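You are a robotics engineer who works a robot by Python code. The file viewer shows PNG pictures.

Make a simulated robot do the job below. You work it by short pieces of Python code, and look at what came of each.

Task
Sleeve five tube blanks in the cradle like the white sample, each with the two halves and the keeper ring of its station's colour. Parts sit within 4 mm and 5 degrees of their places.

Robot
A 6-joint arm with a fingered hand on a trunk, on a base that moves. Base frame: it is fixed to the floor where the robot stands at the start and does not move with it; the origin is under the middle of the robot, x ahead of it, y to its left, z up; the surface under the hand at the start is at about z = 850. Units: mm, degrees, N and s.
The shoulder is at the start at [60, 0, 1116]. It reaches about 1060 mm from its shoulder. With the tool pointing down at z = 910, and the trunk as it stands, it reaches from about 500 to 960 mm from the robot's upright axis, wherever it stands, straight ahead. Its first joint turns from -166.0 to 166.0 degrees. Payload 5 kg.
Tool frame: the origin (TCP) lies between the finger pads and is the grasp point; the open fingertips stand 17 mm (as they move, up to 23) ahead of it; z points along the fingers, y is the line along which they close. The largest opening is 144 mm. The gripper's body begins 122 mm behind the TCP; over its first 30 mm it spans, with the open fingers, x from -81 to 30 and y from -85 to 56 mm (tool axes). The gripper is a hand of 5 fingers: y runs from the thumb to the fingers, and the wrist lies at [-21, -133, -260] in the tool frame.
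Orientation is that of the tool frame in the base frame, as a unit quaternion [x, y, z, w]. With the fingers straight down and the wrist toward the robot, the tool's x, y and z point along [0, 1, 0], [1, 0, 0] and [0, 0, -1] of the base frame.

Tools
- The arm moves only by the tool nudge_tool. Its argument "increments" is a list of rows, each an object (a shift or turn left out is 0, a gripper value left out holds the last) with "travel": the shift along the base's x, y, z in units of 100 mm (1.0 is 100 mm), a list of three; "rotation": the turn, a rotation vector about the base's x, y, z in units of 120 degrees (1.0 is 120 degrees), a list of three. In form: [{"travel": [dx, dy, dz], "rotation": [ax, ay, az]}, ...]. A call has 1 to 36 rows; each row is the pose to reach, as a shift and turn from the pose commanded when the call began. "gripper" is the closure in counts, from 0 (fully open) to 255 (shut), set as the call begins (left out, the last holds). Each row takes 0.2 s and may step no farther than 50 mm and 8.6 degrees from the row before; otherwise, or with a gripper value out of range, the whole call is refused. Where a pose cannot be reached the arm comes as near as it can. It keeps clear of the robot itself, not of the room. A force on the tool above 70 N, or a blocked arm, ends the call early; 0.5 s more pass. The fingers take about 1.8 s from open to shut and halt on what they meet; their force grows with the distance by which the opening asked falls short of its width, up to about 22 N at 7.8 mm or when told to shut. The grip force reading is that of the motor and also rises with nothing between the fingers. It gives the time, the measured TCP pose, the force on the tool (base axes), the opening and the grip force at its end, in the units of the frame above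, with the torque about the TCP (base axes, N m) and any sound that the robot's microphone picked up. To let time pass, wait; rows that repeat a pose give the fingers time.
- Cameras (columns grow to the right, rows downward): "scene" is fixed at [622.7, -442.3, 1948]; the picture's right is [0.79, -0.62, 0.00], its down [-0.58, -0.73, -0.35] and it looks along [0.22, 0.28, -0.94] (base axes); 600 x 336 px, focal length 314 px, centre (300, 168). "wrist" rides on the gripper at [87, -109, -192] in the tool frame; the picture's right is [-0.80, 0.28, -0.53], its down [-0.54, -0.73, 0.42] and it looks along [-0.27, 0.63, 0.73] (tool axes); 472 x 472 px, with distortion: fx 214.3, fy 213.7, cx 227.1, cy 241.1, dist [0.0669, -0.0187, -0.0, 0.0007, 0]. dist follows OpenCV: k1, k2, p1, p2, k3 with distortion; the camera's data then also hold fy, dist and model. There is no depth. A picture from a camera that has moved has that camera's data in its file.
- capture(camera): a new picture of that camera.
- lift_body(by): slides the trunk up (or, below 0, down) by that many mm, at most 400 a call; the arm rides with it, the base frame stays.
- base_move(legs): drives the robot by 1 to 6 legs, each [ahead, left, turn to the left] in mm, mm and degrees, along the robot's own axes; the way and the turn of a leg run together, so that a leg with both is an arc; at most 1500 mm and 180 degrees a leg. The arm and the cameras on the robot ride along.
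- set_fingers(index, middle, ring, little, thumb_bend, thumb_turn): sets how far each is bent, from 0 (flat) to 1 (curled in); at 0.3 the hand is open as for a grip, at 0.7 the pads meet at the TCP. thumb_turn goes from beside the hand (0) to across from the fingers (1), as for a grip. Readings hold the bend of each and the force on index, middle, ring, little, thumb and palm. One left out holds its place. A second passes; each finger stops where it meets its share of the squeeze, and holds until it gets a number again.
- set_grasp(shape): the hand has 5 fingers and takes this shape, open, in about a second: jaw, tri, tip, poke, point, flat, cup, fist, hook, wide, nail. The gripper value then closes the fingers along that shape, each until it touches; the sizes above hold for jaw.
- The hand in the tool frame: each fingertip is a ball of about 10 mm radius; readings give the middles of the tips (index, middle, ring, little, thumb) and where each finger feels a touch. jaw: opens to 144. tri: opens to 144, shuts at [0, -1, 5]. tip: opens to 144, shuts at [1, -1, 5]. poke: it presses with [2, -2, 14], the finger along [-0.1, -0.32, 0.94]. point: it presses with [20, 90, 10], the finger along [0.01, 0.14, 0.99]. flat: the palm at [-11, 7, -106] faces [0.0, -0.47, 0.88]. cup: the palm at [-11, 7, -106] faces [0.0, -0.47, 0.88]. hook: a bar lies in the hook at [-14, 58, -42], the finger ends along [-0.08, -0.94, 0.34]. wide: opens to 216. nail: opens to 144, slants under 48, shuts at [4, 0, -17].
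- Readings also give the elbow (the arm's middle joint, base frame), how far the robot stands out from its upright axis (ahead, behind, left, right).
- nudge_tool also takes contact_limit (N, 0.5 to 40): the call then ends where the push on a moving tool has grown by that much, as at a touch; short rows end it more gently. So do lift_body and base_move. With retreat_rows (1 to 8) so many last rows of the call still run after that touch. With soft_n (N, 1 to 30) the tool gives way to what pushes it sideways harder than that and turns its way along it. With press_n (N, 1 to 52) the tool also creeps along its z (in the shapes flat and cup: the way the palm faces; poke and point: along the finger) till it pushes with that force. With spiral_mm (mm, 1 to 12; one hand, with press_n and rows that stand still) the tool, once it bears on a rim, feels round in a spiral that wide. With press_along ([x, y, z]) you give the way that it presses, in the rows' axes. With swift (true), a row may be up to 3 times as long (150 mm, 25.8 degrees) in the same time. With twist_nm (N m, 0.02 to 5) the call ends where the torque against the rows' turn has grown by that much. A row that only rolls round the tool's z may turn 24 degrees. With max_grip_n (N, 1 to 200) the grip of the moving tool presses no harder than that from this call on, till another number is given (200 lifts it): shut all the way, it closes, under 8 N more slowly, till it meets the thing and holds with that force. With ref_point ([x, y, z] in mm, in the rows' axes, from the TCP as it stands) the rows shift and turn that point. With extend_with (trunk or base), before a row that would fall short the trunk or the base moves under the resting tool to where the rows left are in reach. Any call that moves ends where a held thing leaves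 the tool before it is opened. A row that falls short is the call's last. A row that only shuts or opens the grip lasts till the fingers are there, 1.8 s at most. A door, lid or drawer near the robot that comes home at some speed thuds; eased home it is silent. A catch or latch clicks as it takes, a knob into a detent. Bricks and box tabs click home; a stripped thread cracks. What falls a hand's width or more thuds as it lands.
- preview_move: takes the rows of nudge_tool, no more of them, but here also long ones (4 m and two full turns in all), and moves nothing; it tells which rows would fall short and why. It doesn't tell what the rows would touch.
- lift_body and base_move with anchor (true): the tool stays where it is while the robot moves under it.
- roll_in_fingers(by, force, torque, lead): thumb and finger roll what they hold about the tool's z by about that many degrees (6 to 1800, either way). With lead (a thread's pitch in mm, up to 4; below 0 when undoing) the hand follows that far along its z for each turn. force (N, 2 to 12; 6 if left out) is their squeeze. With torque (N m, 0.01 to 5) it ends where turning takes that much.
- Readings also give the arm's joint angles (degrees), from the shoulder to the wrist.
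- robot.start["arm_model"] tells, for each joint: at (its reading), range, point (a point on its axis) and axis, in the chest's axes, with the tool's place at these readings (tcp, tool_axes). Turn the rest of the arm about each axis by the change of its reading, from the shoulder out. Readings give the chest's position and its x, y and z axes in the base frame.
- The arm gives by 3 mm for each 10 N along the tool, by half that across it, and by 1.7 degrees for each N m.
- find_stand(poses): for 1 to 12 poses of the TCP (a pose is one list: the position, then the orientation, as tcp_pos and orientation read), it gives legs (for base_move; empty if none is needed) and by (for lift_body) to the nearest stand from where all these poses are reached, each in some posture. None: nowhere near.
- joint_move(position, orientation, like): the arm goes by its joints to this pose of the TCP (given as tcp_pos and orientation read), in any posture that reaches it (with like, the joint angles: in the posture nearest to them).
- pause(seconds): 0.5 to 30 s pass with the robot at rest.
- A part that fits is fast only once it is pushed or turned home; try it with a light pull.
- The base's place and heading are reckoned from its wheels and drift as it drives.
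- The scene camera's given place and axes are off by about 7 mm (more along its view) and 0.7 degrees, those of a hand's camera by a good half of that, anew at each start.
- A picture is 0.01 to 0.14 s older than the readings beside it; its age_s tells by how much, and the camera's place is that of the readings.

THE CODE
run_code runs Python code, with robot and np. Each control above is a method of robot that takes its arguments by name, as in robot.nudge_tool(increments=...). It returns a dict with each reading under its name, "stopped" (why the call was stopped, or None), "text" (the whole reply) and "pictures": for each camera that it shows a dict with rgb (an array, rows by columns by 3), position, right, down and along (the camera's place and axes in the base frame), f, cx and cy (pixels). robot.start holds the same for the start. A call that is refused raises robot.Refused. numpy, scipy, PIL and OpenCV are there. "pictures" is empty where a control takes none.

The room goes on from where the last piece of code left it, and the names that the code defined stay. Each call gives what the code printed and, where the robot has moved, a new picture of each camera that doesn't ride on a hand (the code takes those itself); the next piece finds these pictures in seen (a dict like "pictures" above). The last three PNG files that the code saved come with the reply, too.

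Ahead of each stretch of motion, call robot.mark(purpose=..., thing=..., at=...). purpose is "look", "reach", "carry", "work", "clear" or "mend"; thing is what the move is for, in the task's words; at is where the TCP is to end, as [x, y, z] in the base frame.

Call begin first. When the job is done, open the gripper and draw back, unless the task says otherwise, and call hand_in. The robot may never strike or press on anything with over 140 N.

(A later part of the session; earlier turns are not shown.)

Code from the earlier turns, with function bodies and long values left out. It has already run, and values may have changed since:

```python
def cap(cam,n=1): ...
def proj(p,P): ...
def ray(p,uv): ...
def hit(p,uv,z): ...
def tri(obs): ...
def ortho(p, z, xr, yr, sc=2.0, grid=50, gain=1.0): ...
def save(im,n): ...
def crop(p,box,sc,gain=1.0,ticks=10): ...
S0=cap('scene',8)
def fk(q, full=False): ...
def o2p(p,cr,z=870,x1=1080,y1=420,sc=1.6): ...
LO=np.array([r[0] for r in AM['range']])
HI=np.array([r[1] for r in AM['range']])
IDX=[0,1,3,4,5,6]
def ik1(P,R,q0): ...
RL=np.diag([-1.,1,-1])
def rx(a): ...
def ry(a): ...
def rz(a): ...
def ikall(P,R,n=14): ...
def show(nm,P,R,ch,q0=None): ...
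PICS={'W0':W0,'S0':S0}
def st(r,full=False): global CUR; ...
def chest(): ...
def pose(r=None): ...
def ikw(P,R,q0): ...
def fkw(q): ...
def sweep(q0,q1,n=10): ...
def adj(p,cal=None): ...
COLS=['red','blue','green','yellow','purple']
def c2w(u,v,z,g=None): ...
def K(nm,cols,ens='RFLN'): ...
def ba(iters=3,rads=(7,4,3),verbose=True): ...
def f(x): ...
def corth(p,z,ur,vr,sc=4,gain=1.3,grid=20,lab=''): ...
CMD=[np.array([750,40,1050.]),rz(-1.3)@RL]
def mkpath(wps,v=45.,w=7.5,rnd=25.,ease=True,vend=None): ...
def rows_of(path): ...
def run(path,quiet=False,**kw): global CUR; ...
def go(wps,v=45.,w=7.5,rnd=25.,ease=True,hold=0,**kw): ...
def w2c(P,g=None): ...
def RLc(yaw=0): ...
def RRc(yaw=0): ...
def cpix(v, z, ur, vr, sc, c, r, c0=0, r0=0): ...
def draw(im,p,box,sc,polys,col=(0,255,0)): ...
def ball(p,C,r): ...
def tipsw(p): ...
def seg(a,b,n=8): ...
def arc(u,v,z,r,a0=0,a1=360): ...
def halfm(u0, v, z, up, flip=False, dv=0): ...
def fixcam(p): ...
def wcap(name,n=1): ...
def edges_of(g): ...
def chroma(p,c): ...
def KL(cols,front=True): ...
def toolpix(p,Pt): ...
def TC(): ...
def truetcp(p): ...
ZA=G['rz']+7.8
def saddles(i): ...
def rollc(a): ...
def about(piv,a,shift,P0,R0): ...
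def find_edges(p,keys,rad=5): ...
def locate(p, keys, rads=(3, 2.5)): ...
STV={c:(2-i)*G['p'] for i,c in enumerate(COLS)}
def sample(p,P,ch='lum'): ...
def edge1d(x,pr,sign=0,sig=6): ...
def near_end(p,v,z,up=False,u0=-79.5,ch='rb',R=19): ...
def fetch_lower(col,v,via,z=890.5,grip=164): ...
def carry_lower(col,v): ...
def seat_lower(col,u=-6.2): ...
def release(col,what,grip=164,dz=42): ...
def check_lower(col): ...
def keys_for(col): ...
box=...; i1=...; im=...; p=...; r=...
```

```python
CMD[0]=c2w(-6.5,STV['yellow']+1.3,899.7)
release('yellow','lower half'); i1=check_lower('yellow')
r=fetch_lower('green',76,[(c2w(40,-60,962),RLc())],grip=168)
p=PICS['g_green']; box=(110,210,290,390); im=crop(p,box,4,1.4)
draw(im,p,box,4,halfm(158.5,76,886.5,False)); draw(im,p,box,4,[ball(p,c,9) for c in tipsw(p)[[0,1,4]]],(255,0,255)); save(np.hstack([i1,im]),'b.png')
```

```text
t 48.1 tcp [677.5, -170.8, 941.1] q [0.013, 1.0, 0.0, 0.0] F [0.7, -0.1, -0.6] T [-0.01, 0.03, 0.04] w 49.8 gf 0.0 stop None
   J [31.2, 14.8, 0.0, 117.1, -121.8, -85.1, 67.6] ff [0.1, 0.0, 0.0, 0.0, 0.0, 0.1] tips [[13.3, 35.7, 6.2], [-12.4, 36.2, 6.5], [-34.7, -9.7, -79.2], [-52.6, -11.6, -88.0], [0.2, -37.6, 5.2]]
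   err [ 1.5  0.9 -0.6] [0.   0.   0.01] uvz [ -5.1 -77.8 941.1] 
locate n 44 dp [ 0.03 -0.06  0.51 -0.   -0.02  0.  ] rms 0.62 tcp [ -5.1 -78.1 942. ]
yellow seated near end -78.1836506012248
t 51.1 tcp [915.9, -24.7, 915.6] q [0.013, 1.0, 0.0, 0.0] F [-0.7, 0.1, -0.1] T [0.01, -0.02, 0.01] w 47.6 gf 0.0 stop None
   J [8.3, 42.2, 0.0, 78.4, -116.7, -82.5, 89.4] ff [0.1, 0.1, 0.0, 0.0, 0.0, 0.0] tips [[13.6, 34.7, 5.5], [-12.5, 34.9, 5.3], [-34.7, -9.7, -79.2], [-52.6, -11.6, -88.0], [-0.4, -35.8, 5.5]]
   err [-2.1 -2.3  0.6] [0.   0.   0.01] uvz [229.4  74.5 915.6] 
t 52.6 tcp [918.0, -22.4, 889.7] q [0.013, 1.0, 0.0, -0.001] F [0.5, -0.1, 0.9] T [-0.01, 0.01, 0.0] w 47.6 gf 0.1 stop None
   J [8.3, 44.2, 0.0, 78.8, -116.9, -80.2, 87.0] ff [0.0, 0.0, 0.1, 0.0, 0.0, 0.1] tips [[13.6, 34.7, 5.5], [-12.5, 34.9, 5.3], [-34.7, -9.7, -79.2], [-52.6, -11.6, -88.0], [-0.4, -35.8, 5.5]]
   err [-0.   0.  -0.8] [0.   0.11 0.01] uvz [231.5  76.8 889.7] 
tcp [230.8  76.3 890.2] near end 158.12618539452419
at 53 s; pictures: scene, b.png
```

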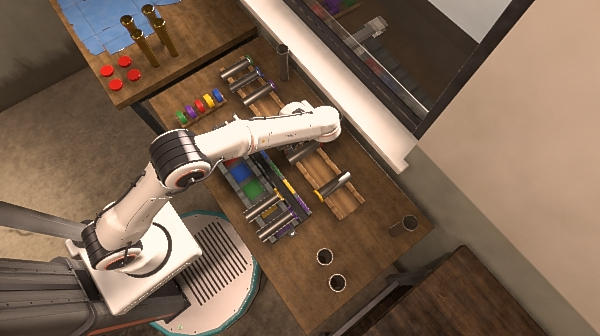

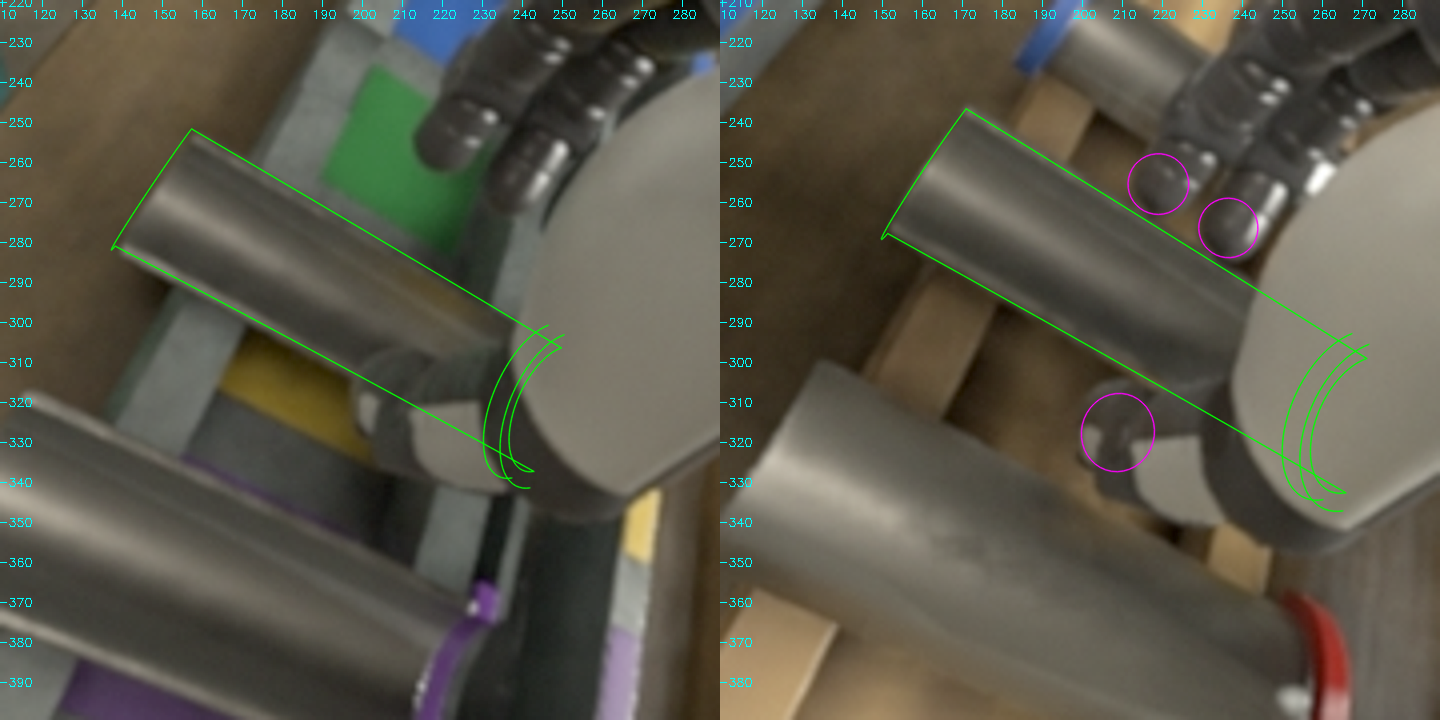

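```python
r=carry_lower('green',76)
p=PICS['h_green']; t=w2c(truetcp(p)[0]); ne=near_end(p,t[1]-1.3,t[2]-1); print('in hand',ne-t[0])
save(corth(p,ZA,(-95,110),(-130,40),5,lab='h_green',grid=10),'b.png')
if abs(ne-t[0]+72.8)<1.5: r=seat_lower('green',-79.3-(ne-t[0]))
```

```text
t 53.9 tcp [917.9, -22.9, 889.6] q [0.013, 1.0, 0.0, -0.001] F [-0.2, -1.6, -0.1] T [-0.04, 0.0, 0.0] w 33.5 gf 9.5 stop None
   J [8.3, 44.2, 0.0, 78.8, -117.0, -80.2, 87.0] ff [4.0, 5.1, 0.0, 0.1, 10.2, 0.0] tips [[12.4, 27.6, 5.9], [-11.1, 28.1, 5.3], [-35.4, -10.4, -85.2], [-50.9, -9.8, -92.6], [0.9, -28.8, 4.7]]
   err [-0.1 -0.5 -0.9] [0.   0.11 0.01] uvz [231.4  76.3 889.6] 
[[11.8, 19.7, 3.7], [-12.0, 19.7, 4.2], None, None, [0.0, -20.7, 3.1]]
t 56.3 tcp [678.5, -92.7, 919.0] q [0.014, 1.0, 0.0, 0.0] F [0.3, -0.2, -2.6] T [-0.01, 0.01, 0.02] w 34.4 gf 9.9 stop None
   J [22.2, 12.8, 0.0, 124.0, -119.9, -75.4, 66.6] ff [4.7, 5.3, 0.0, 0.0, 9.8, 0.1] tips [[13.5, 28.4, 5.1], [-11.1, 28.1, 5.3], [-36.3, -6.0, -92.4], [-53.1, -7.6, -100.3], [0.9, -28.8, 4.7]]
   err [ 0.2 -1.  -1. ] [ 0.    0.   -0.11] uvz [-6.10e+00  3.00e-01  9.19e+02] 
[[12.8, 21.5, 3.8], [-12.2, 19.8, 4.8], None, None, [0.2, -20.7, 3.2]]
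locate n 38 dp [ 0.55 -0.96  0.79 -0.01 -0.03 -0.01] rms 0.5 tcp [-5.900e+00 -5.000e-01  9.196e+02]
near end -78.78469026526378 cmd [ -6.3   1.3 920. ]
in hand -72.91687527522501
t 58.0 tcp [678.0, -92.2, 899.3] q [0.013, 1.0, 0.0, 0.0] F [0.6, -0.4, -1.5] T [0.02, -0.02, -0.02] w 33.9 gf 9.8 stop stopped in row 5: the force on the tool changed by as much as was asked; the commanded pose now lies on the row's line, as far along as the tool got
   J [22.0, 15.0, 0.0, 124.5, -119.9, -72.7, 63.9] ff [4.5, 4.9, 0.0, 0.1, 10.3, 0.1] tips [[13.5, 28.4, 5.1], [-11.1, 28.1, 5.3], [-36.3, -6.0, -92.4], [-53.1, -7.6, -100.3], [0.0, -29.1, 4.9]]
   TEXT: time_s: 58.0 | stopped in row 5: the force on the tool changed by as much as was asked; the commanded pose now lies on the row's line, as far along as the tool got
   err [-0.2 -0.4  6.3] [0.   0.   0.01] uvz [-6.600e+00  8.000e-01  8.993e+02] 
[[13.3, 19.4, 4.2], [-12.3, 20.1, 4.3], None, None, [0.2, -21.1, 3.2]]
locate n 41 dp [ 0.21 -0.49  0.46 -0.02 -0.03 -0.  ] rms 0.52 tcp [-6.1e+00  8.0e-01  9.0e+02]
near end -78.732317381449
at 58 s; pictures: scene, b.png, a.png
```

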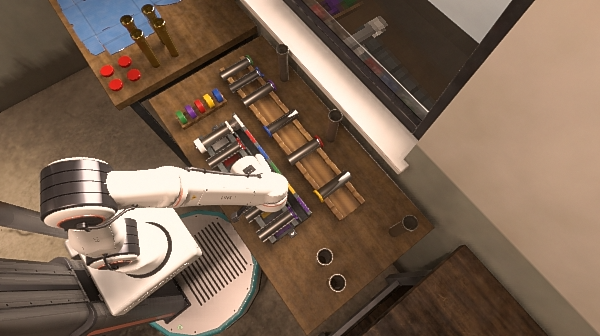

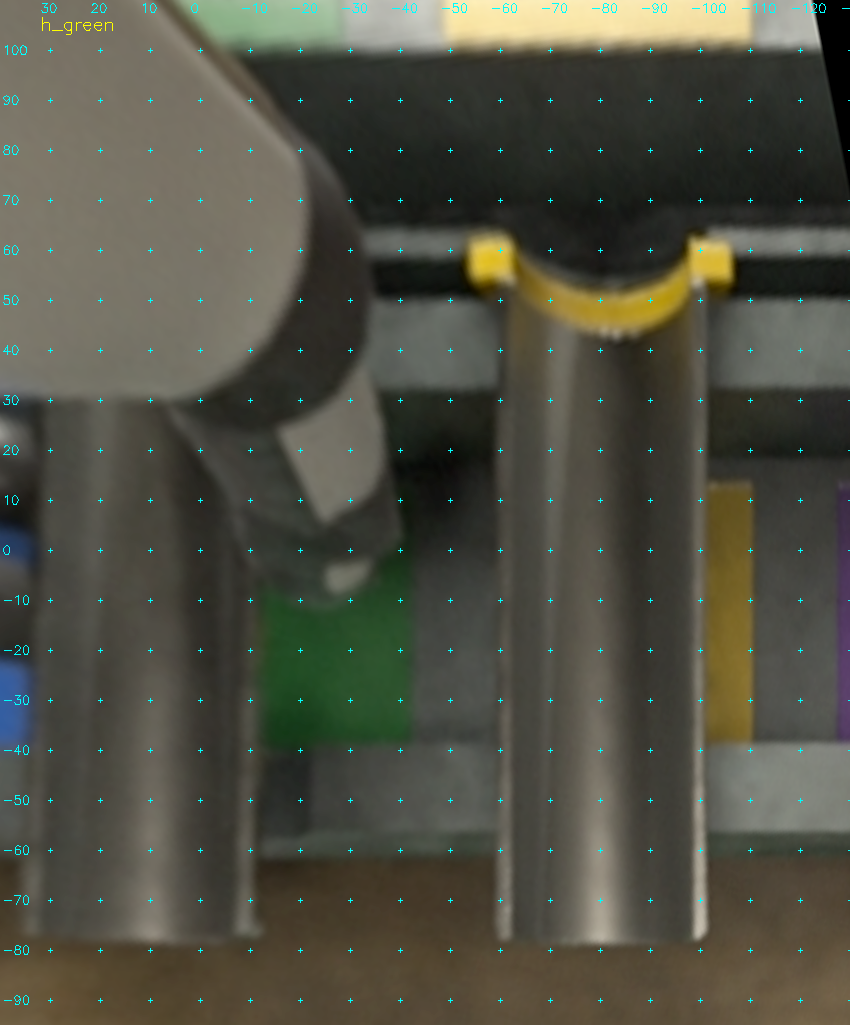

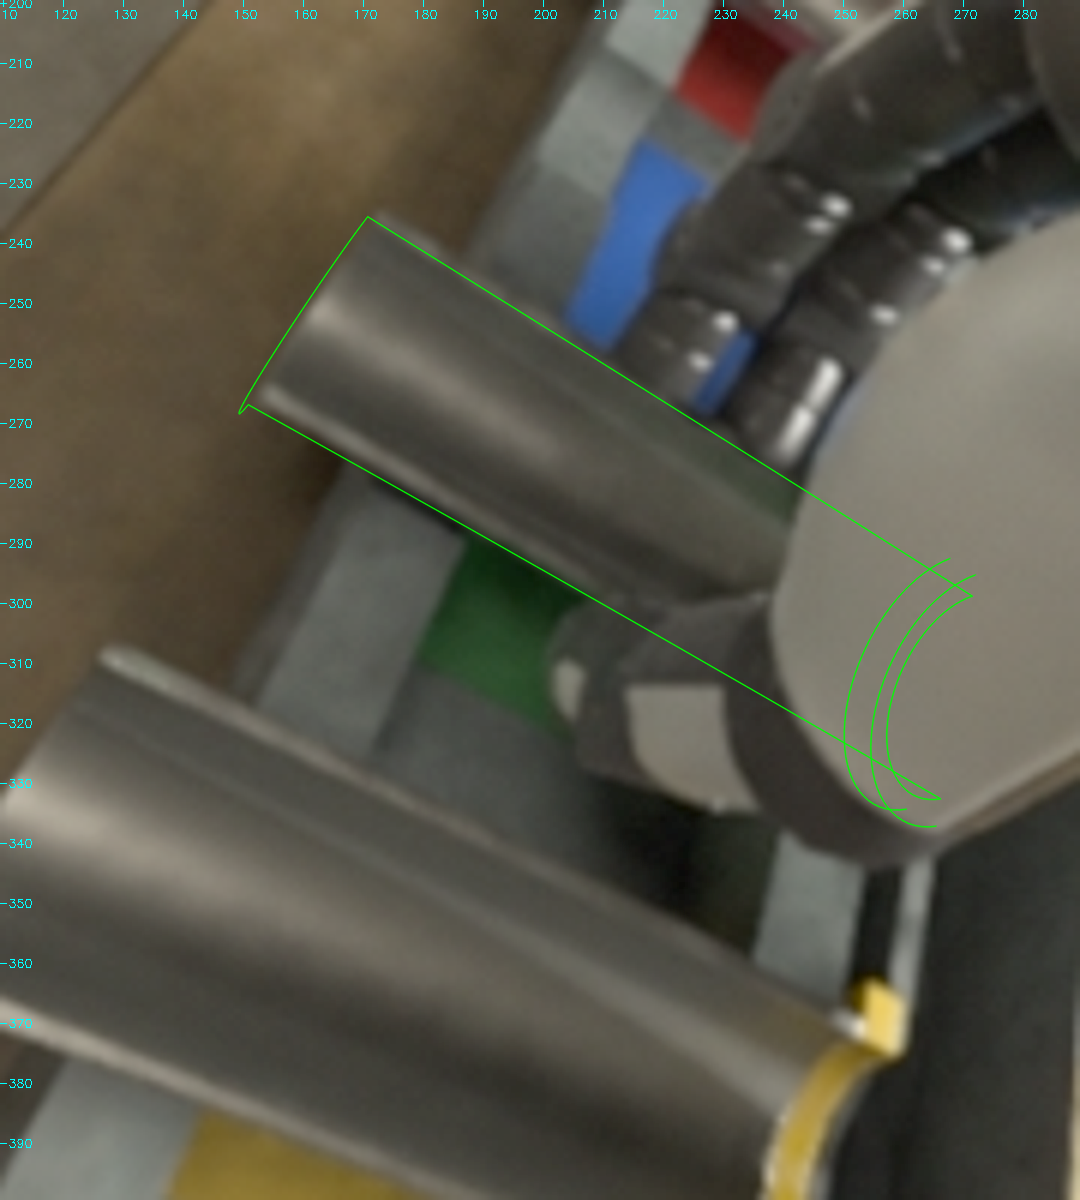

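```python
CMD[0]=c2w(-6.4,STV['green']+.8,899.5)
release('green','lower half'); i1=check_lower('green')
r=fetch_lower('blue',387.3,[(c2w(40,40,968),RLc())],grip=170,z=891.3)
p=PICS['g_blue']; box=(110,210,290,390); im=crop(p,box,4,1.4)
draw(im,p,box,4,halfm(158.5,388,886.5,False)); draw(im,p,box,4,[ball(p,c,9) for c in tipsw(p)[[0,1,4]]],(255,0,255)); save(np.hstack([i1,im]),'b.png')
save(crop(p,(0,0,472,472),3,1.3,ticks=20),'a.png')
```

```text
t 60.5 tcp [679.3, -92.1, 942.9] q [0.013, 1.0, -0.001, 0.0] F [-1.0, -0.2, 0.3] T [0.05, 0.03, 0.02] w 51.8 gf 0.0 stop None
   J [21.9, 10.2, 0.0, 123.4, -119.8, -78.4, 70.1] ff [0.0, 0.0, 0.1, 0.0, 0.0, 0.0] tips [[12.9, 34.7, 5.9], [-12.1, 35.4, 4.8], [-34.8, -9.9, -79.1], [-52.4, -10.6, -88.0], [-0.3, -37.2, 3.8]]
   err [1.1 0.1 1.4] [-0.11  0.    0.01] uvz [-5.300e+00  9.000e-01  9.429e+02] 
locate n 41 dp [ 0.29  0.12  0.36  0.01 -0.03  0.01] rms 0.68 tcp [ -6.    1.6 942.2]
green seated near end -78.98077658836728
t 64.4 tcp [926.5, 291.2, 914.9] q [0.014, 1.0, 0.0, -0.001] F [-0.1, 0.1, 0.2] T [0.02, 0.0, 0.02] w 48.1 gf 0.2 stop None
   J [-18.9, 49.2, 0.0, 66.0, -119.7, -67.7, 108.4] ff [0.1, 0.0, 0.1, 0.0, 0.0, 0.0] tips [[12.3, 34.0, 5.8], [-12.4, 34.4, 6.9], [-34.9, -9.4, -77.4], [-52.5, -11.2, -86.8], [-0.1, -34.3, 4.2]]
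   err [ 0.4  2.4 -0.1] [ 0.    0.11 -0.11] uvz [231.8 390.5 914.9] 
t 65.8 tcp [926.2, 289.5, 891.3] q [0.014, 1.0, 0.0, 0.0] F [0.1, 0.0, -1.4] T [0.03, -0.02, 0.02] w 48.1 gf 0.1 stop None
   J [-18.8, 50.9, 0.0, 66.7, -119.3, -65.8, 105.8] ff [0.0, 0.0, 0.0, 0.1, 0.0, 0.0] tips [[12.3, 34.0, 5.8], [-12.4, 34.4, 6.9], [-34.9, -9.4, -77.4], [-52.5, -11.2, -86.8], [-0.1, -34.3, 4.2]]
   err [0.1 0.7 0. ] [ 0.    0.   -0.11] uvz [231.5 388.8 891.3] 
tcp [232.1 388.5 891.1] near end 158.2011342234921
at 66 s; pictures: scene, b.png, a.png
```

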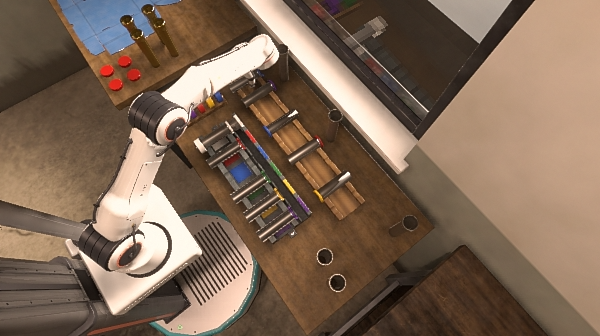

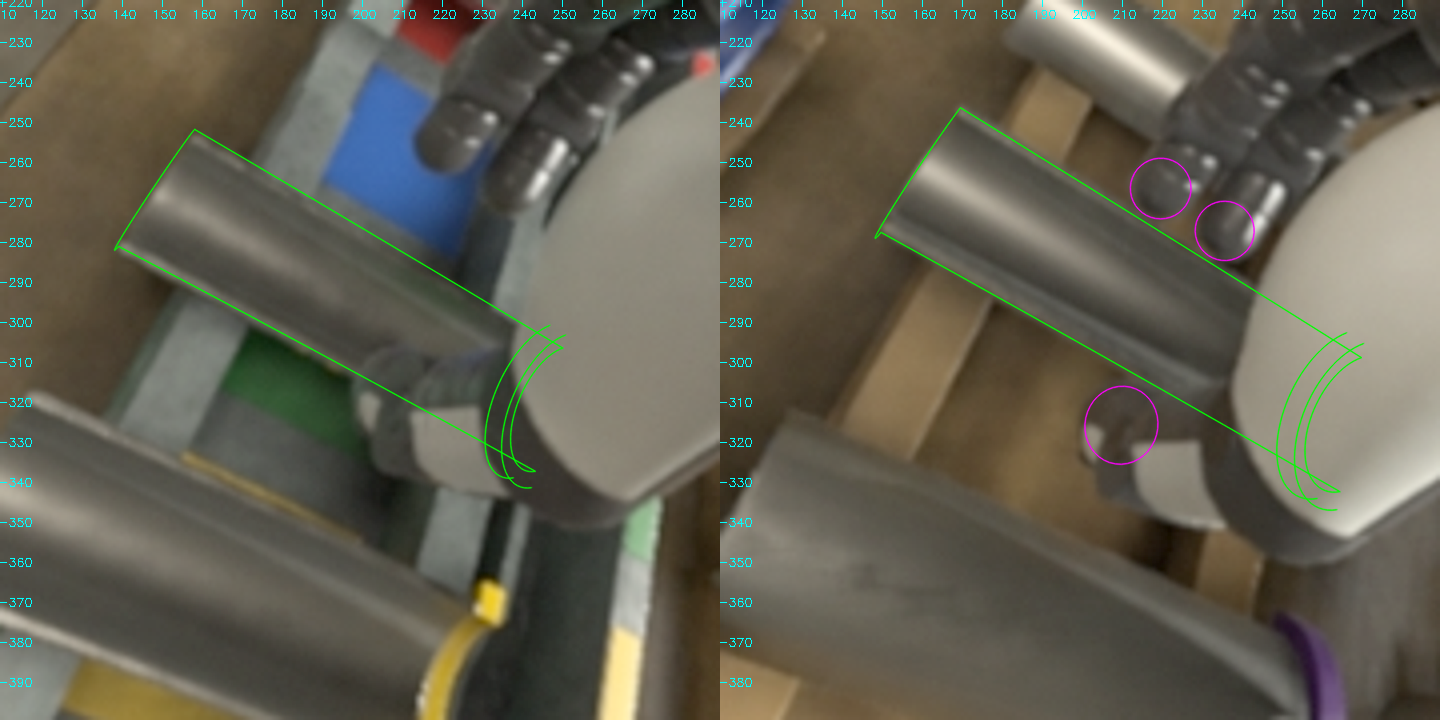

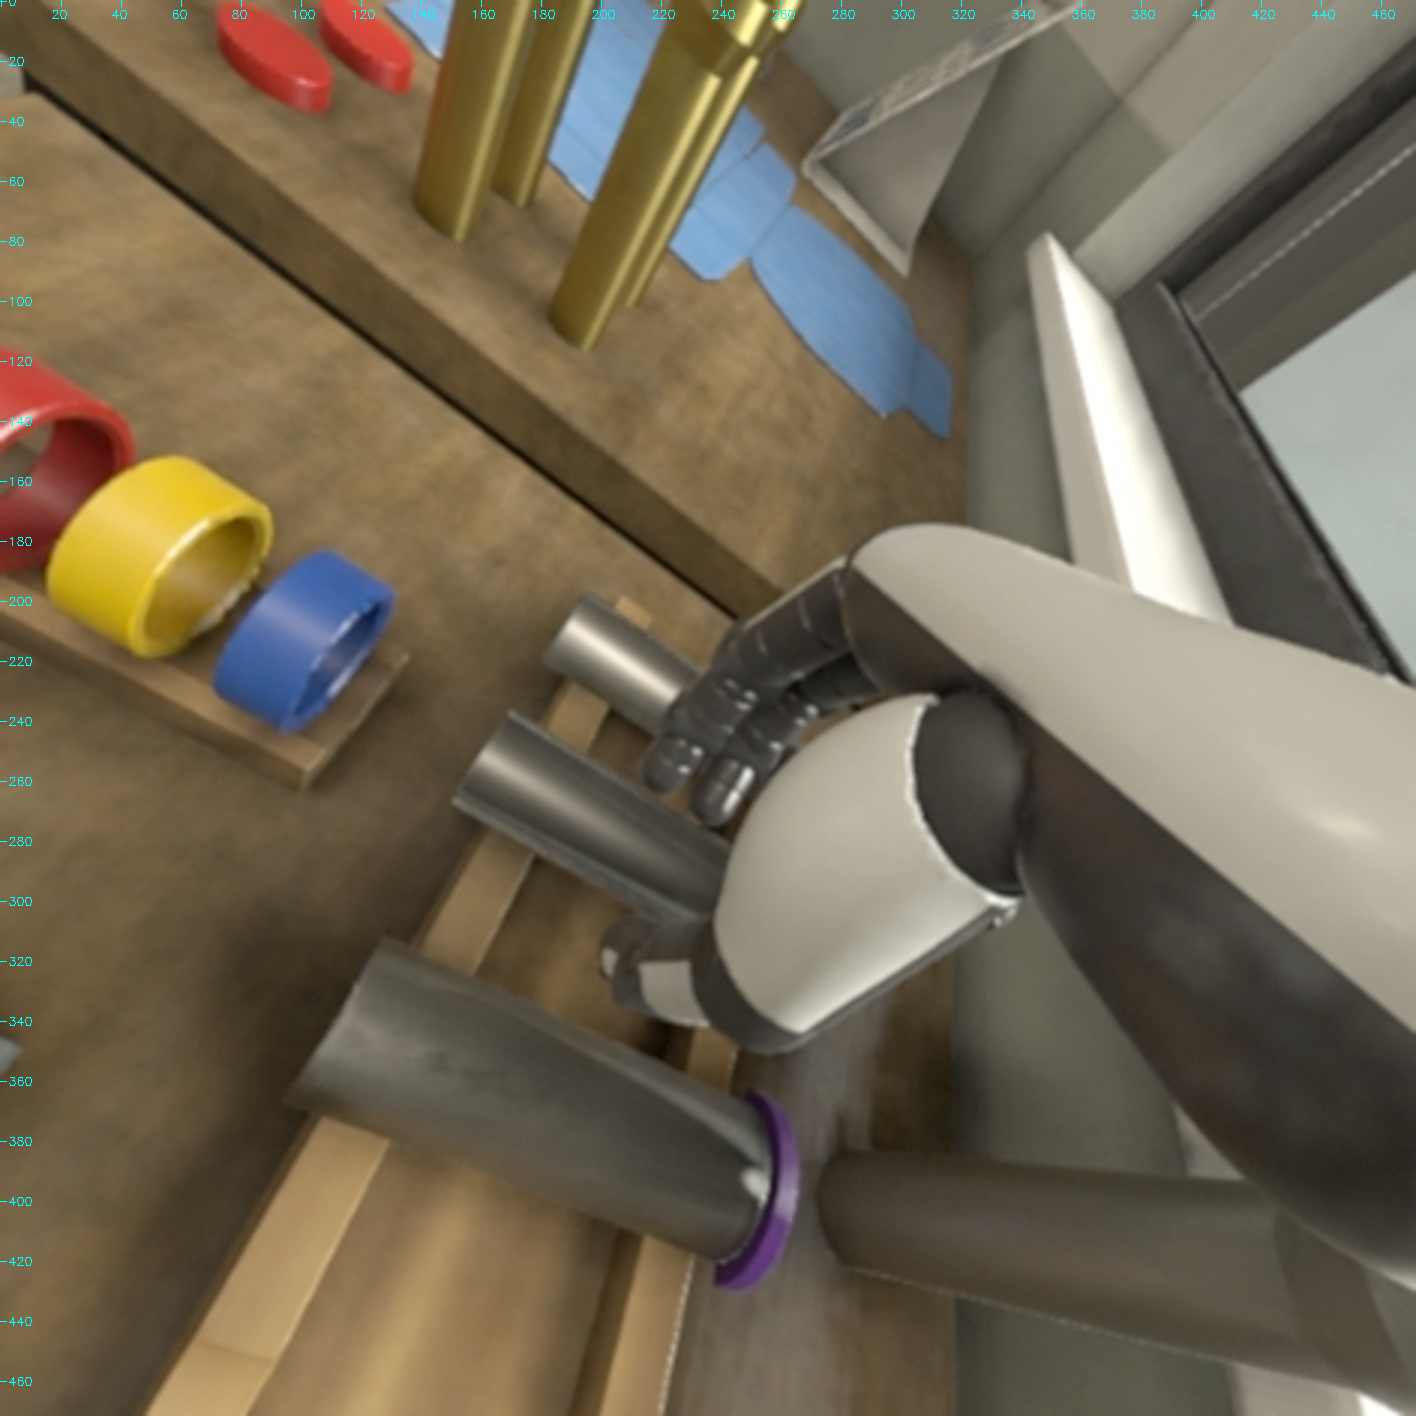

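```python
r=carry_lower('blue',387.3)
p=PICS['h_blue']; t=w2c(truetcp(p)[0]); ne=near_end(p,t[1]-1.3,t[2]-1); print('in hand',ne-t[0])
save(corth(p,ZA,(-95,110),(-50,120),5,lab='h_blue',grid=10),'b.png')
if abs(ne-t[0]+73.3)<1.8: r=seat_lower('blue',-79.3-(ne-t[0]))
```

```text
t 67.1 tcp [926.7, 289.4, 891.2] q [0.014, 1.0, 0.0, -0.001] F [0.2, 0.1, 1.0] T [0.01, -0.01, 0.03] w 37.7 gf 10.2 stop None
   J [-18.8, 50.9, 0.0, 66.8, -119.3, -65.7, 105.7] ff [3.9, 4.7, 0.0, 0.0, 9.0, 0.0] tips [[11.8, 27.5, 7.3], [-12.0, 26.8, 5.9], [-34.8, -9.6, -85.0], [-51.7, -9.0, -93.1], [-0.4, -31.6, 4.2]]
   err [ 0.6  0.6 -0.1] [ 0.    0.11 -0.11] uvz [232.  388.7 891.2] 
[[11.4, 19.1, 3.7], [-12.3, 18.8, 4.2], None, None, [0.3, -21.1, 3.4]]
t 70.9 tcp [680.5, -10.6, 919.6] q [0.014, 1.0, 0.0, -0.001] F [-0.1, -0.5, -1.4] T [0.01, 0.0, -0.01] w 37.1 gf 10.0 stop None
   J [11.2, 10.1, 0.0, 127.7, -117.0, -68.4, 69.9] ff [4.1, 4.5, 0.0, 0.1, 8.6, 0.0] tips [[11.8, 27.5, 7.3], [-12.0, 26.8, 5.9], [-35.5, -5.7, -92.6], [-51.9, -7.6, -99.6], [-0.4, -31.6, 4.2]]
   err [ 0.1  1.1 -0.4] [ 0.    0.11 -0.11] uvz [ -6.2  82.4 919.6] 
[[12.2, 19.2, 4.7], [-12.1, 19.2, 4.3], None, None, [-0.8, -21.9, 3.0]]
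locate n 39 dp [ 0.46  0.2   0.01  0.01 -0.01  0.01] rms 0.37 tcp [ -6.3  81.8 918.9]
near end -80.32965462420663 cmd [ -6.3         81.33192749 920.        ]
in hand -74.0706343334926
t 72.6 tcp [681.4, -10.5, 898.9] q [0.014, 1.0, 0.001, 0.0] F [-0.6, -1.1, -1.0] T [0.0, 0.02, 0.0] w 37.0 gf 10.2 stop stopped in row 5: the force on the tool changed by as much as was asked; the commanded pose now lies on the row's line, as far along as the tool got
   J [11.3, 12.7, 0.0, 128.0, -116.5, -66.0, 66.7] ff [3.9, 4.5, 0.0, 0.1, 9.2, 0.1] tips [[11.8, 27.5, 7.3], [-12.0, 26.8, 5.9], [-35.5, -5.7, -92.6], [-51.9, -7.6, -99.6], [-0.4, -31.6, 4.2]]
   TEXT: time_s: 72.6 | stopped in row 5: the force on the tool changed by as much as was asked; the commanded pose now lies on the row's line, as far along as the tool got
   err [-0.1  1.3  5.9] [ 0.11 -0.   -0.11] uvz [ -5.3  82.5 898.9] 
[[11.9, 19.1, 3.5], [-11.5, 18.8, 3.8], None, None, [-0.6, -23.5, 3.1]]
locate n 40 dp [ 0.2  -0.6   0.01 -0.02 -0.   -0.01] rms 0.66 tcp [ -4.8  81.3 898.8]
near end -78.84877834221595
at 73 s; pictures: scene, b.png, a.png
```

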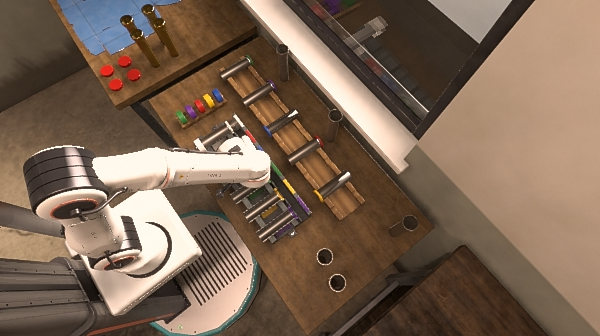

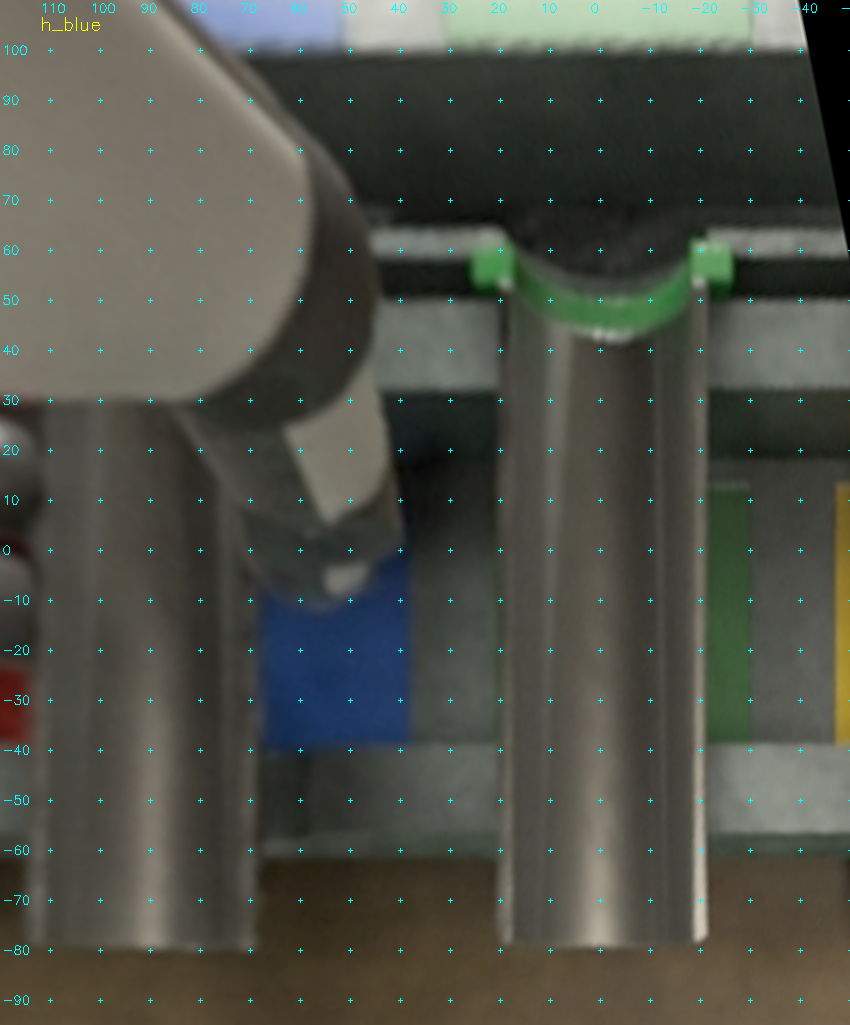

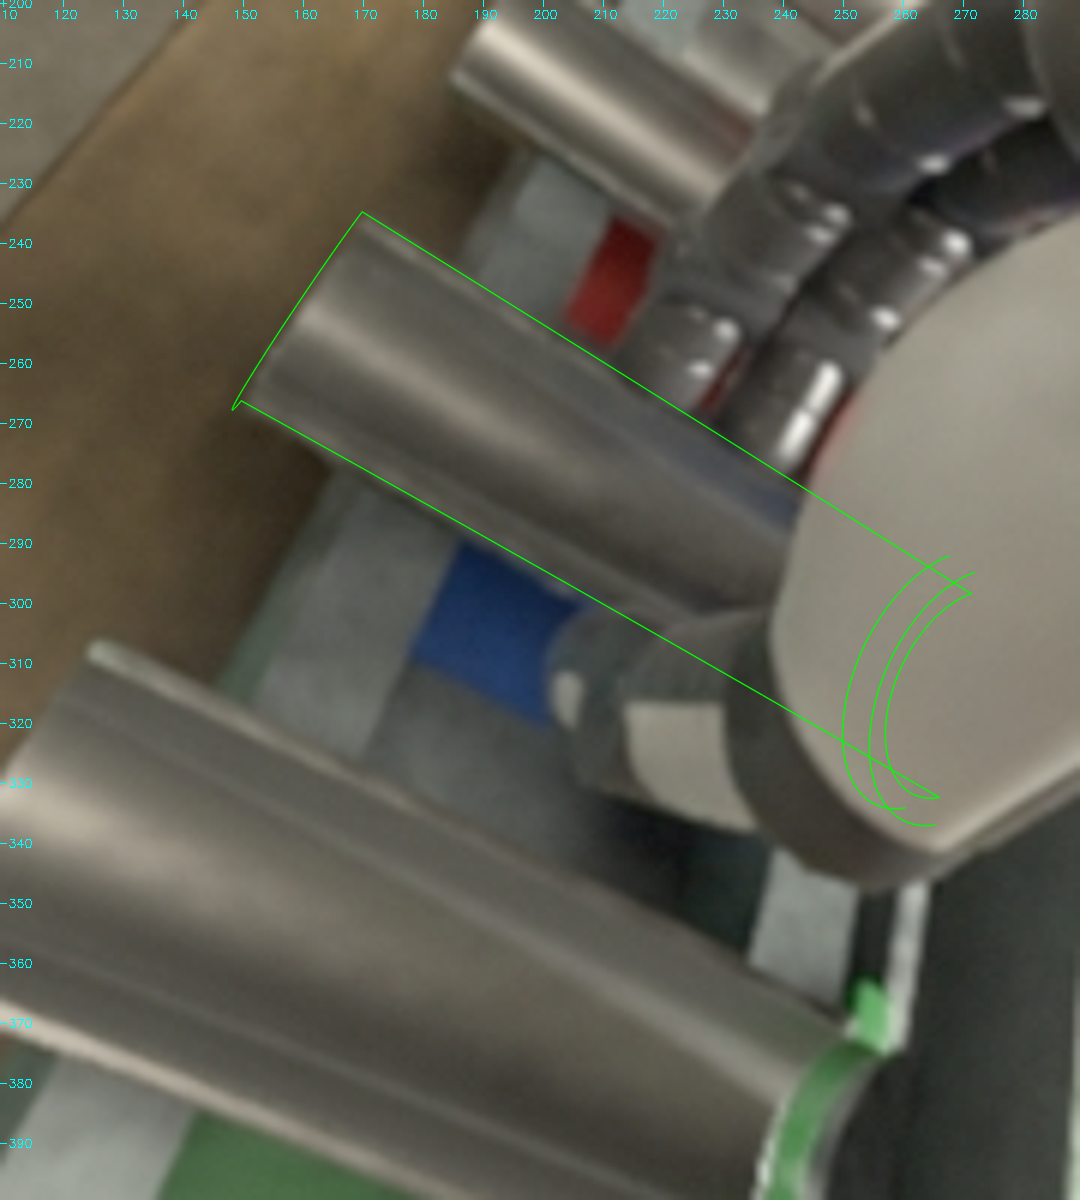

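```python
CMD[0]=c2w(-5.2,STV['blue']+1.0,899)
release('blue','lower half',grip=170,dz=50); i1=check_lower('blue'); save(i1,'c.png')
S=adj(S0)
TUB={}
for n,uv in [('t1',(282.0,48.8)),('t2',(335.0,115.0)),('t3',(409.7,222.5)),('t4',(324.5,256.0)),('t5',(337.0,282.5))]:
    TUB[n]=hit(S,uv,1023.5); print(n,TUB[n].round(1))
ims=[ortho(adj(PICS[v]),850,(150,1150),(-1000,-380),0.85,gain=1.6) for v in ['S0','W0','W1']]
save(np.hstack(ims),'a.png')
save(crop(PICS['h_purple'],(0,0,472,472),3,1.4,ticks=20),'b.png')
```

```text
t 75.1 tcp [681.2, -12.1, 949.7] q [0.014, 1.0, 0.001, 0.0] F [0.9, 0.6, -0.3] T [0.01, 0.0, 0.02] w 48.0 gf 0.0 stop None
   J [11.3, 6.6, 0.0, 126.6, -117.4, -72.6, 74.9] ff [0.0, 0.1, 0.0, 0.0, 0.1, 0.1] tips [[12.0, 33.7, 6.9], [-12.5, 34.6, 5.8], [-36.2, -10.0, -78.6], [-53.1, -10.7, -87.7], [0.1, -35.3, 3.5]]
   err [-0.3 -0.1  0.7] [ 0.11 -0.   -0.11] uvz [ -5.5  80.9 949.7] 
locate n 44 dp [ 0.74  0.56  0.28  0.02 -0.03  0.02] rms 0.69 tcp [ -5.2  80.9 950.2]
blue seated near end -79.01999987066041
t1 [1064.7  220.1 1023.5]
t2 [1038.2 -107.3 1023.5]
t3 [ 977.  -516.6 1023.5]
t4 [ 719.4 -434.4 1023.5]
t5 [ 701.2 -509.9 1023.5]
at 75 s; pictures: scene, c.png, a.png, b.png
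```

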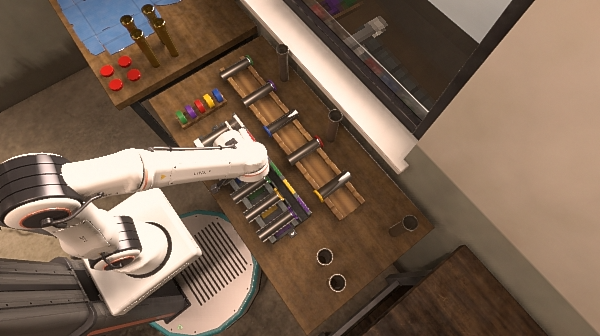

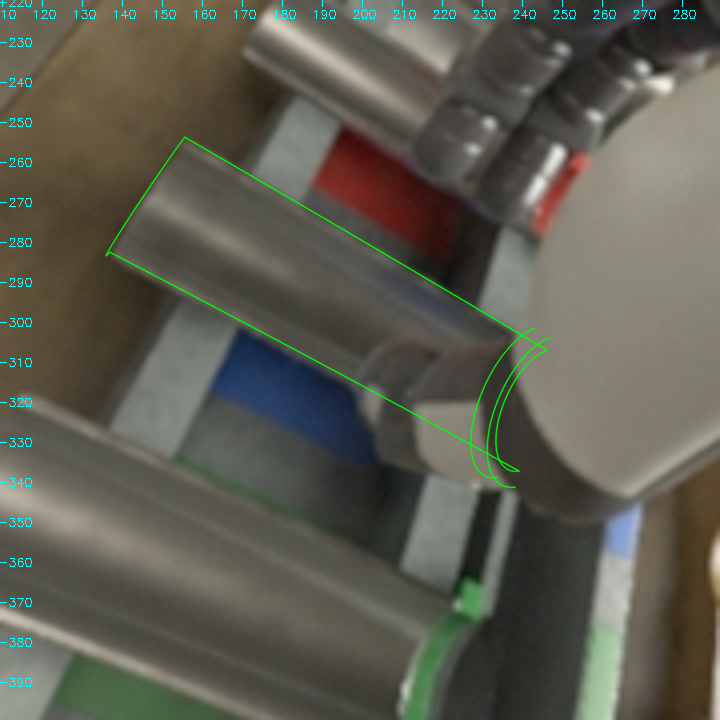

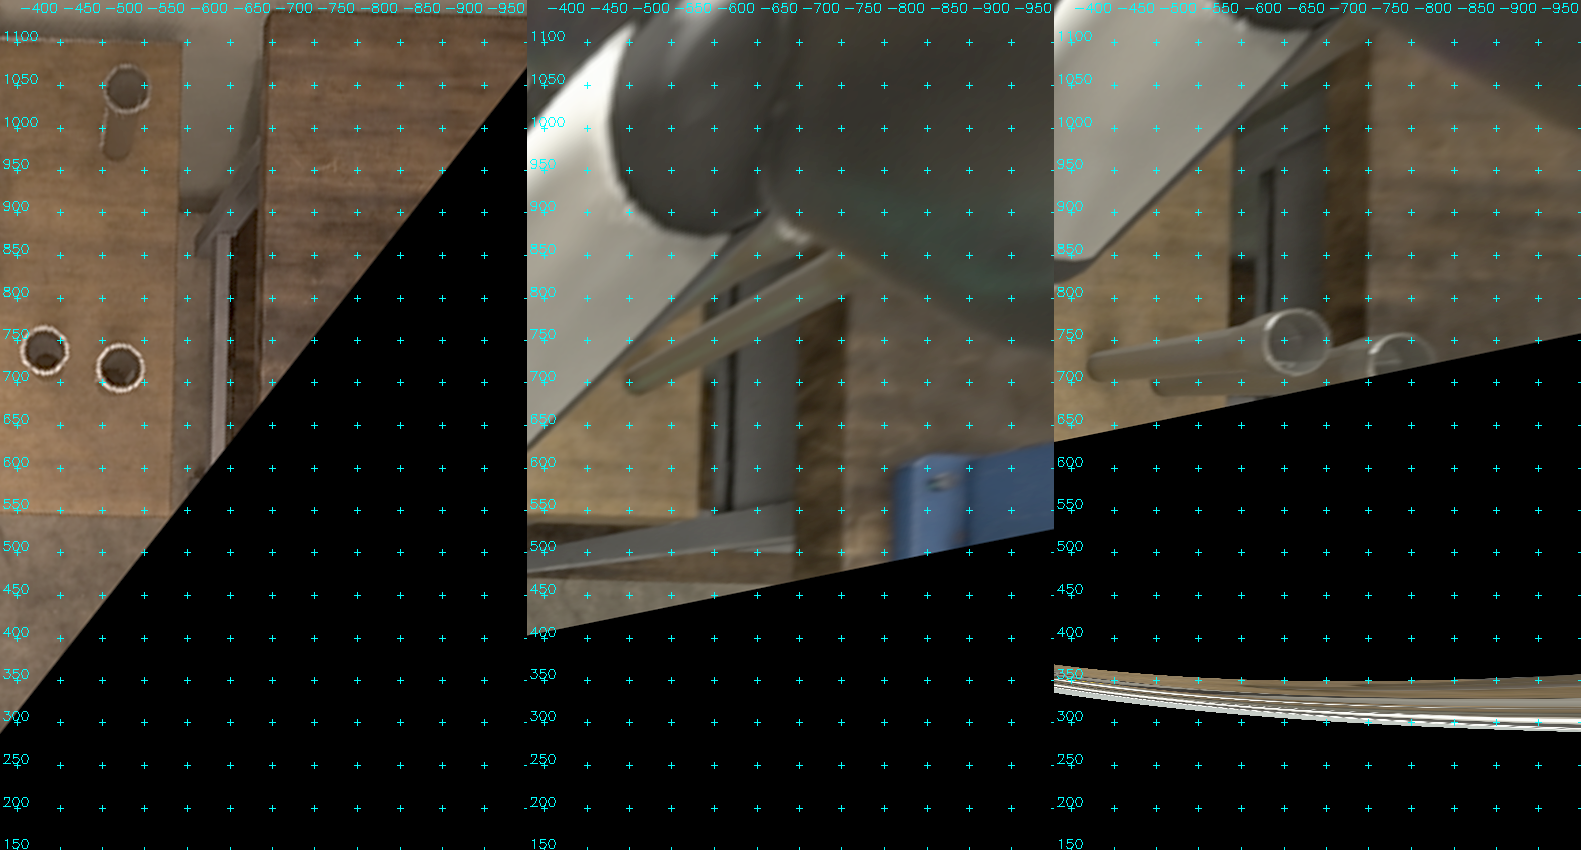

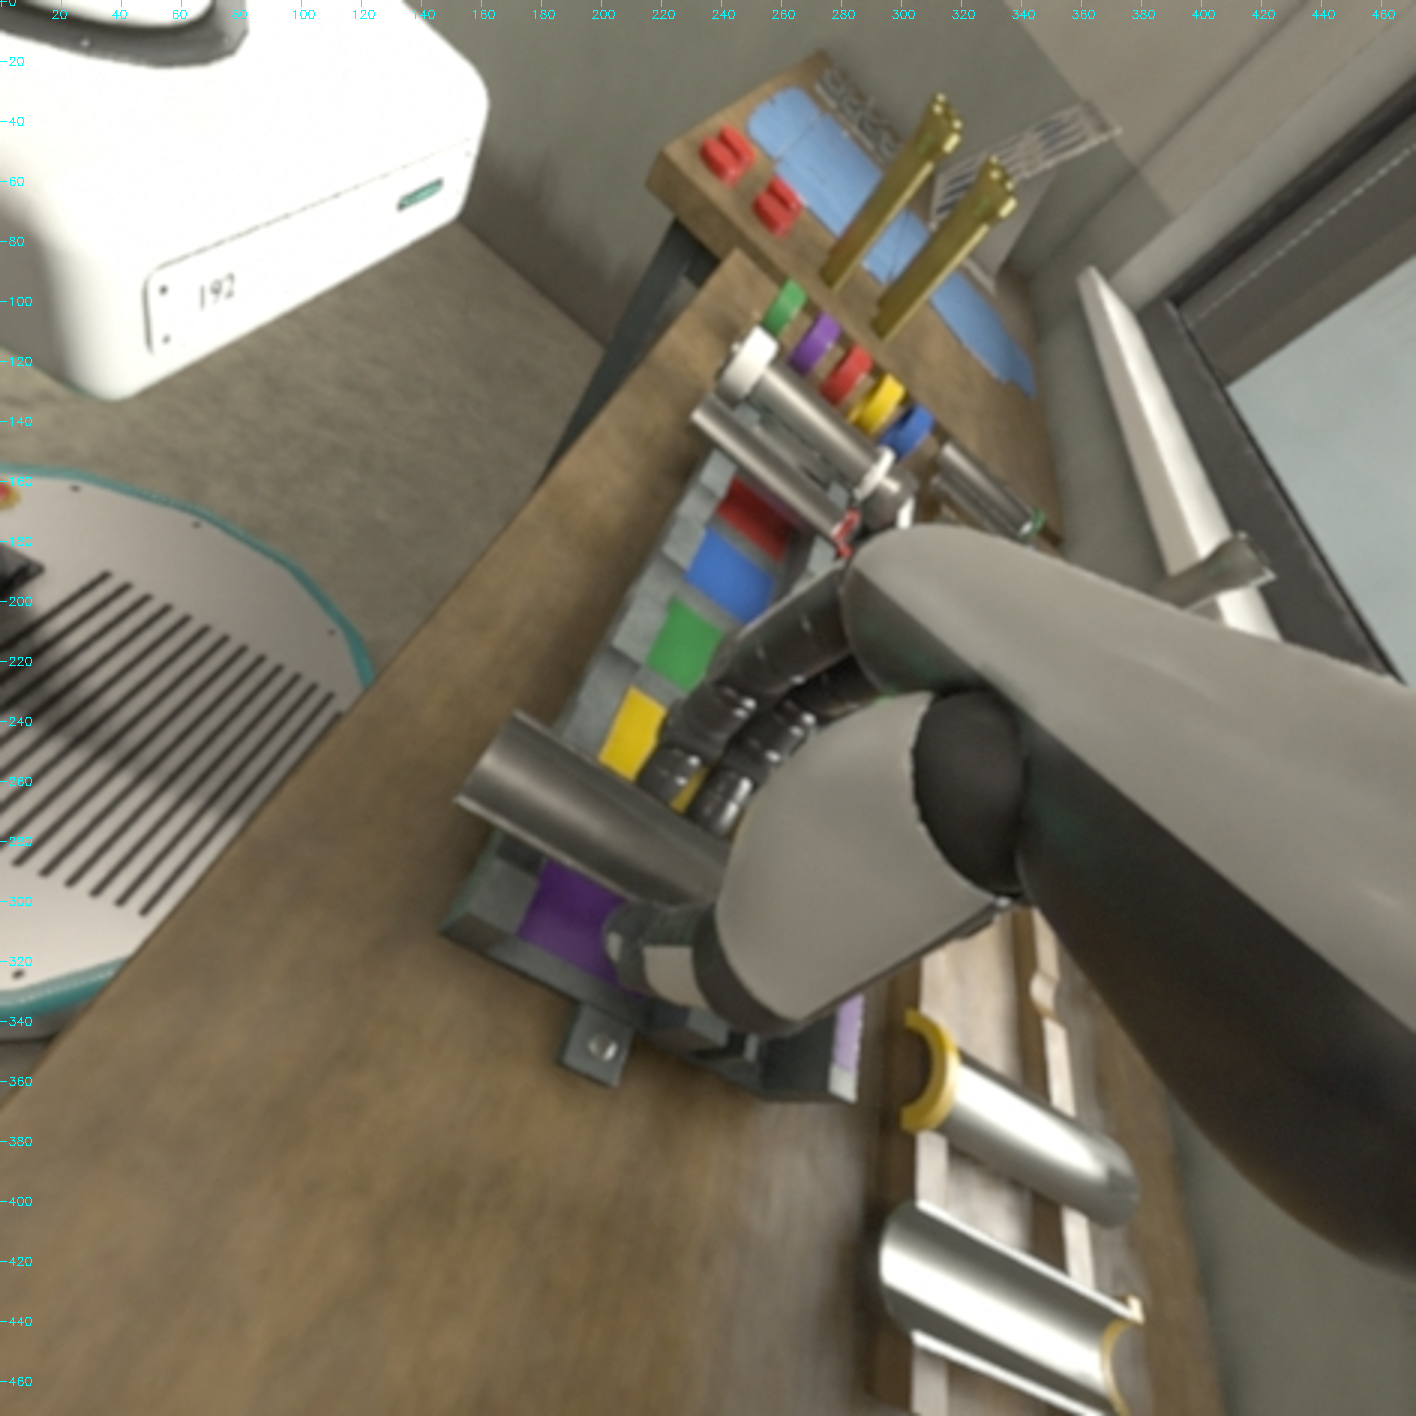

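```python
def Rt(h,th): return rz(h)@ry(-(90-th))@RL
HPT={'tip_i':[12,42,16],'tip_t':[0,-44,14],'knuck':[0,75,-20],'curl':[-70,20,-40],'cam':[87,-109,-192],'wrist':[-21,-133,-260]}
def chk(path,every=3):
    q=np.array(CUR['joint angles'],float); mm=99; me=0; mj=0
    for i,(P,R) in enumerate(path):
        q2,e=ikw(P,R,q); mj=max(mj,np.abs(q2-q).max()); q=q2; me=max(me,e); mm=min(mm,np.minimum(q-LO,HI-q)[IDX].min())
        if i%every==0 or i==len(path)-1: print(i,P.round(),q[IDX].round(),'cam',(P+R@HPT['cam']).round(),'wr',(P+R@HPT['wrist']).round())
    print('rows',len(path),'min margin',round(mm,1),'max err',round(me,2),'max step',round(mj,1))
ZG=957.; TOFF=np.array([0,-1,8.])
def grasp_pose(xy,h,th):
    R=Rt(h,th); return np.r_[xy[:2],ZG]-R@TOFF,R
Pg,Rg=grasp_pose(TUB['t5'],5,15)
pre=Pg+rz(5)@np.array([-52,0,18.])
path=mkpath([([662,-140,995],Rt(0,65)),([622,-380,1005],Rt(3,28)),([625,-500,985],Rg),(pre,Rg)],v=45,w=7.5,rnd=40)
chk(path); print(robot.preview_move(increments=rows_of(path))['text'])
```

```text
0 [679. -29. 955.] [  14.    4.  128. -117.  -72.   70.] cam [ 579. -136. 1142.] wr [ 682. -162. 1216.]
3 [ 663. -136.  991.] [  36.   -6.  136. -110.  -79.   42.] cam [ 505. -244. 1131.] wr [ 576. -269. 1237.]
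6 [ 642. -263. 1000.] [  62.    4.  131. -100.  -94.   12.] cam [ 449. -377. 1078.] wr [ 480. -401. 1201.]
9 [ 623. -392. 1002.] [  77.   25.  114.  -89. -113.   -2.] cam [ 419. -512. 1011.] wr [ 408. -537. 1138.]
12 [ 632. -506.  982.] [  81.   46.   89.  -76. -131.    4.] cam [ 435. -633.  947.] wr [ 399. -660. 1069.]
13 [ 642. -514.  977.] [  80.   48.   86.  -75. -130.    5.] cam [ 444. -641.  943.] wr [ 408. -668. 1065.]
rows 14 min margin 10.9 max err 0.0 max step 10.6
every row is in reach
fingertips at the last pose, as now bent (base frame): [[642.0, -479.0, 965.0], [648.0, -479.0, 988.0], [576.0, -529.0, 1033.0], [572.0, -530.0, 1051.0], [649.0, -548.0, 977.0]]
at 75 s; pictures: scene
```

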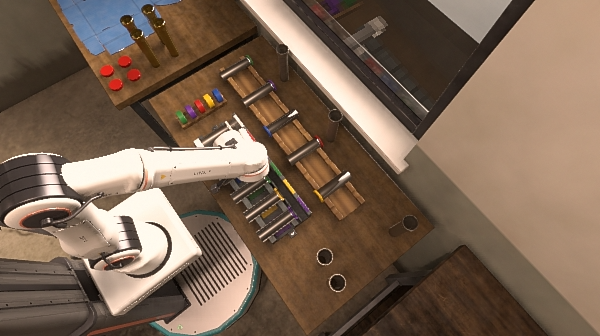

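```python
robot.mark(purpose='reach',thing='tube blank',at=Pg.round().tolist())
r=run(path,gripper=142)
TR=17.5; TL=174.
def tubem(B,a,p):
    # B: plain end centre, a: axis toward bell
    a=np.array(a,float)/np.linalg.norm(a); e1=np.cross(a,B-adj(p)['position']); e1/=np.linalg.norm(e1); e2=np.cross(a,e1); t=np.linspace(0,2*np.pi,40)
    circ=lambda s,r:B+s*a+r*(np.outer(np.cos(t),e1)+np.outer(np.sin(t),e2))
    d=B-adj(p)['position']; d=d-(d@a)*a; D=np.linalg.norm(d); d/=D; sn=TR/D; cs=np.sqrt(1-sn*sn)
    L=[circ(0,TR),circ(TL,22.5),circ(TL-15,22.5)]
    for s in(-1,1): o=TR*(s*cs*e1-sn*d); L.append(seg(B+o,B+o+a*(TL-30),16))
    return L
p=wcap('p_t5'); box=(0,100,372,472); im=crop(p,box,4,1.4,ticks=20)
for n in ['t5','t4','t3']: draw(im,p,box,4,tubem(np.r_[TUB[n][:2],850],[0,0,1],p))
save(im,'a.png')
```

```text
t 78.5 tcp [639.6, -511.7, 978.1] q [-0.034, 0.791, 0.028, 0.61] F [0.2, -0.2, 0.0] T [0.02, -0.01, -0.04] w 62.1 gf 0.1 stop None
   J [80.1, 47.6, 0.0, 86.9, -74.9, -130.5, 4.3] ff [0.0, 0.0, 0.1, 0.0, 0.0, 0.1] tips [[11.6, 41.5, 6.3], [-12.2, 42.0, 5.9], [-36.2, -10.0, -78.6], [-53.1, -10.7, -87.7], [0.3, -43.3, 4.5]]
   err [-2.   2.5  1. ] [ 0.19 -0.27  0.05] uvz [ -34.  -419.6  978.1]
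at 79 s; pictures: scene, a.png
```

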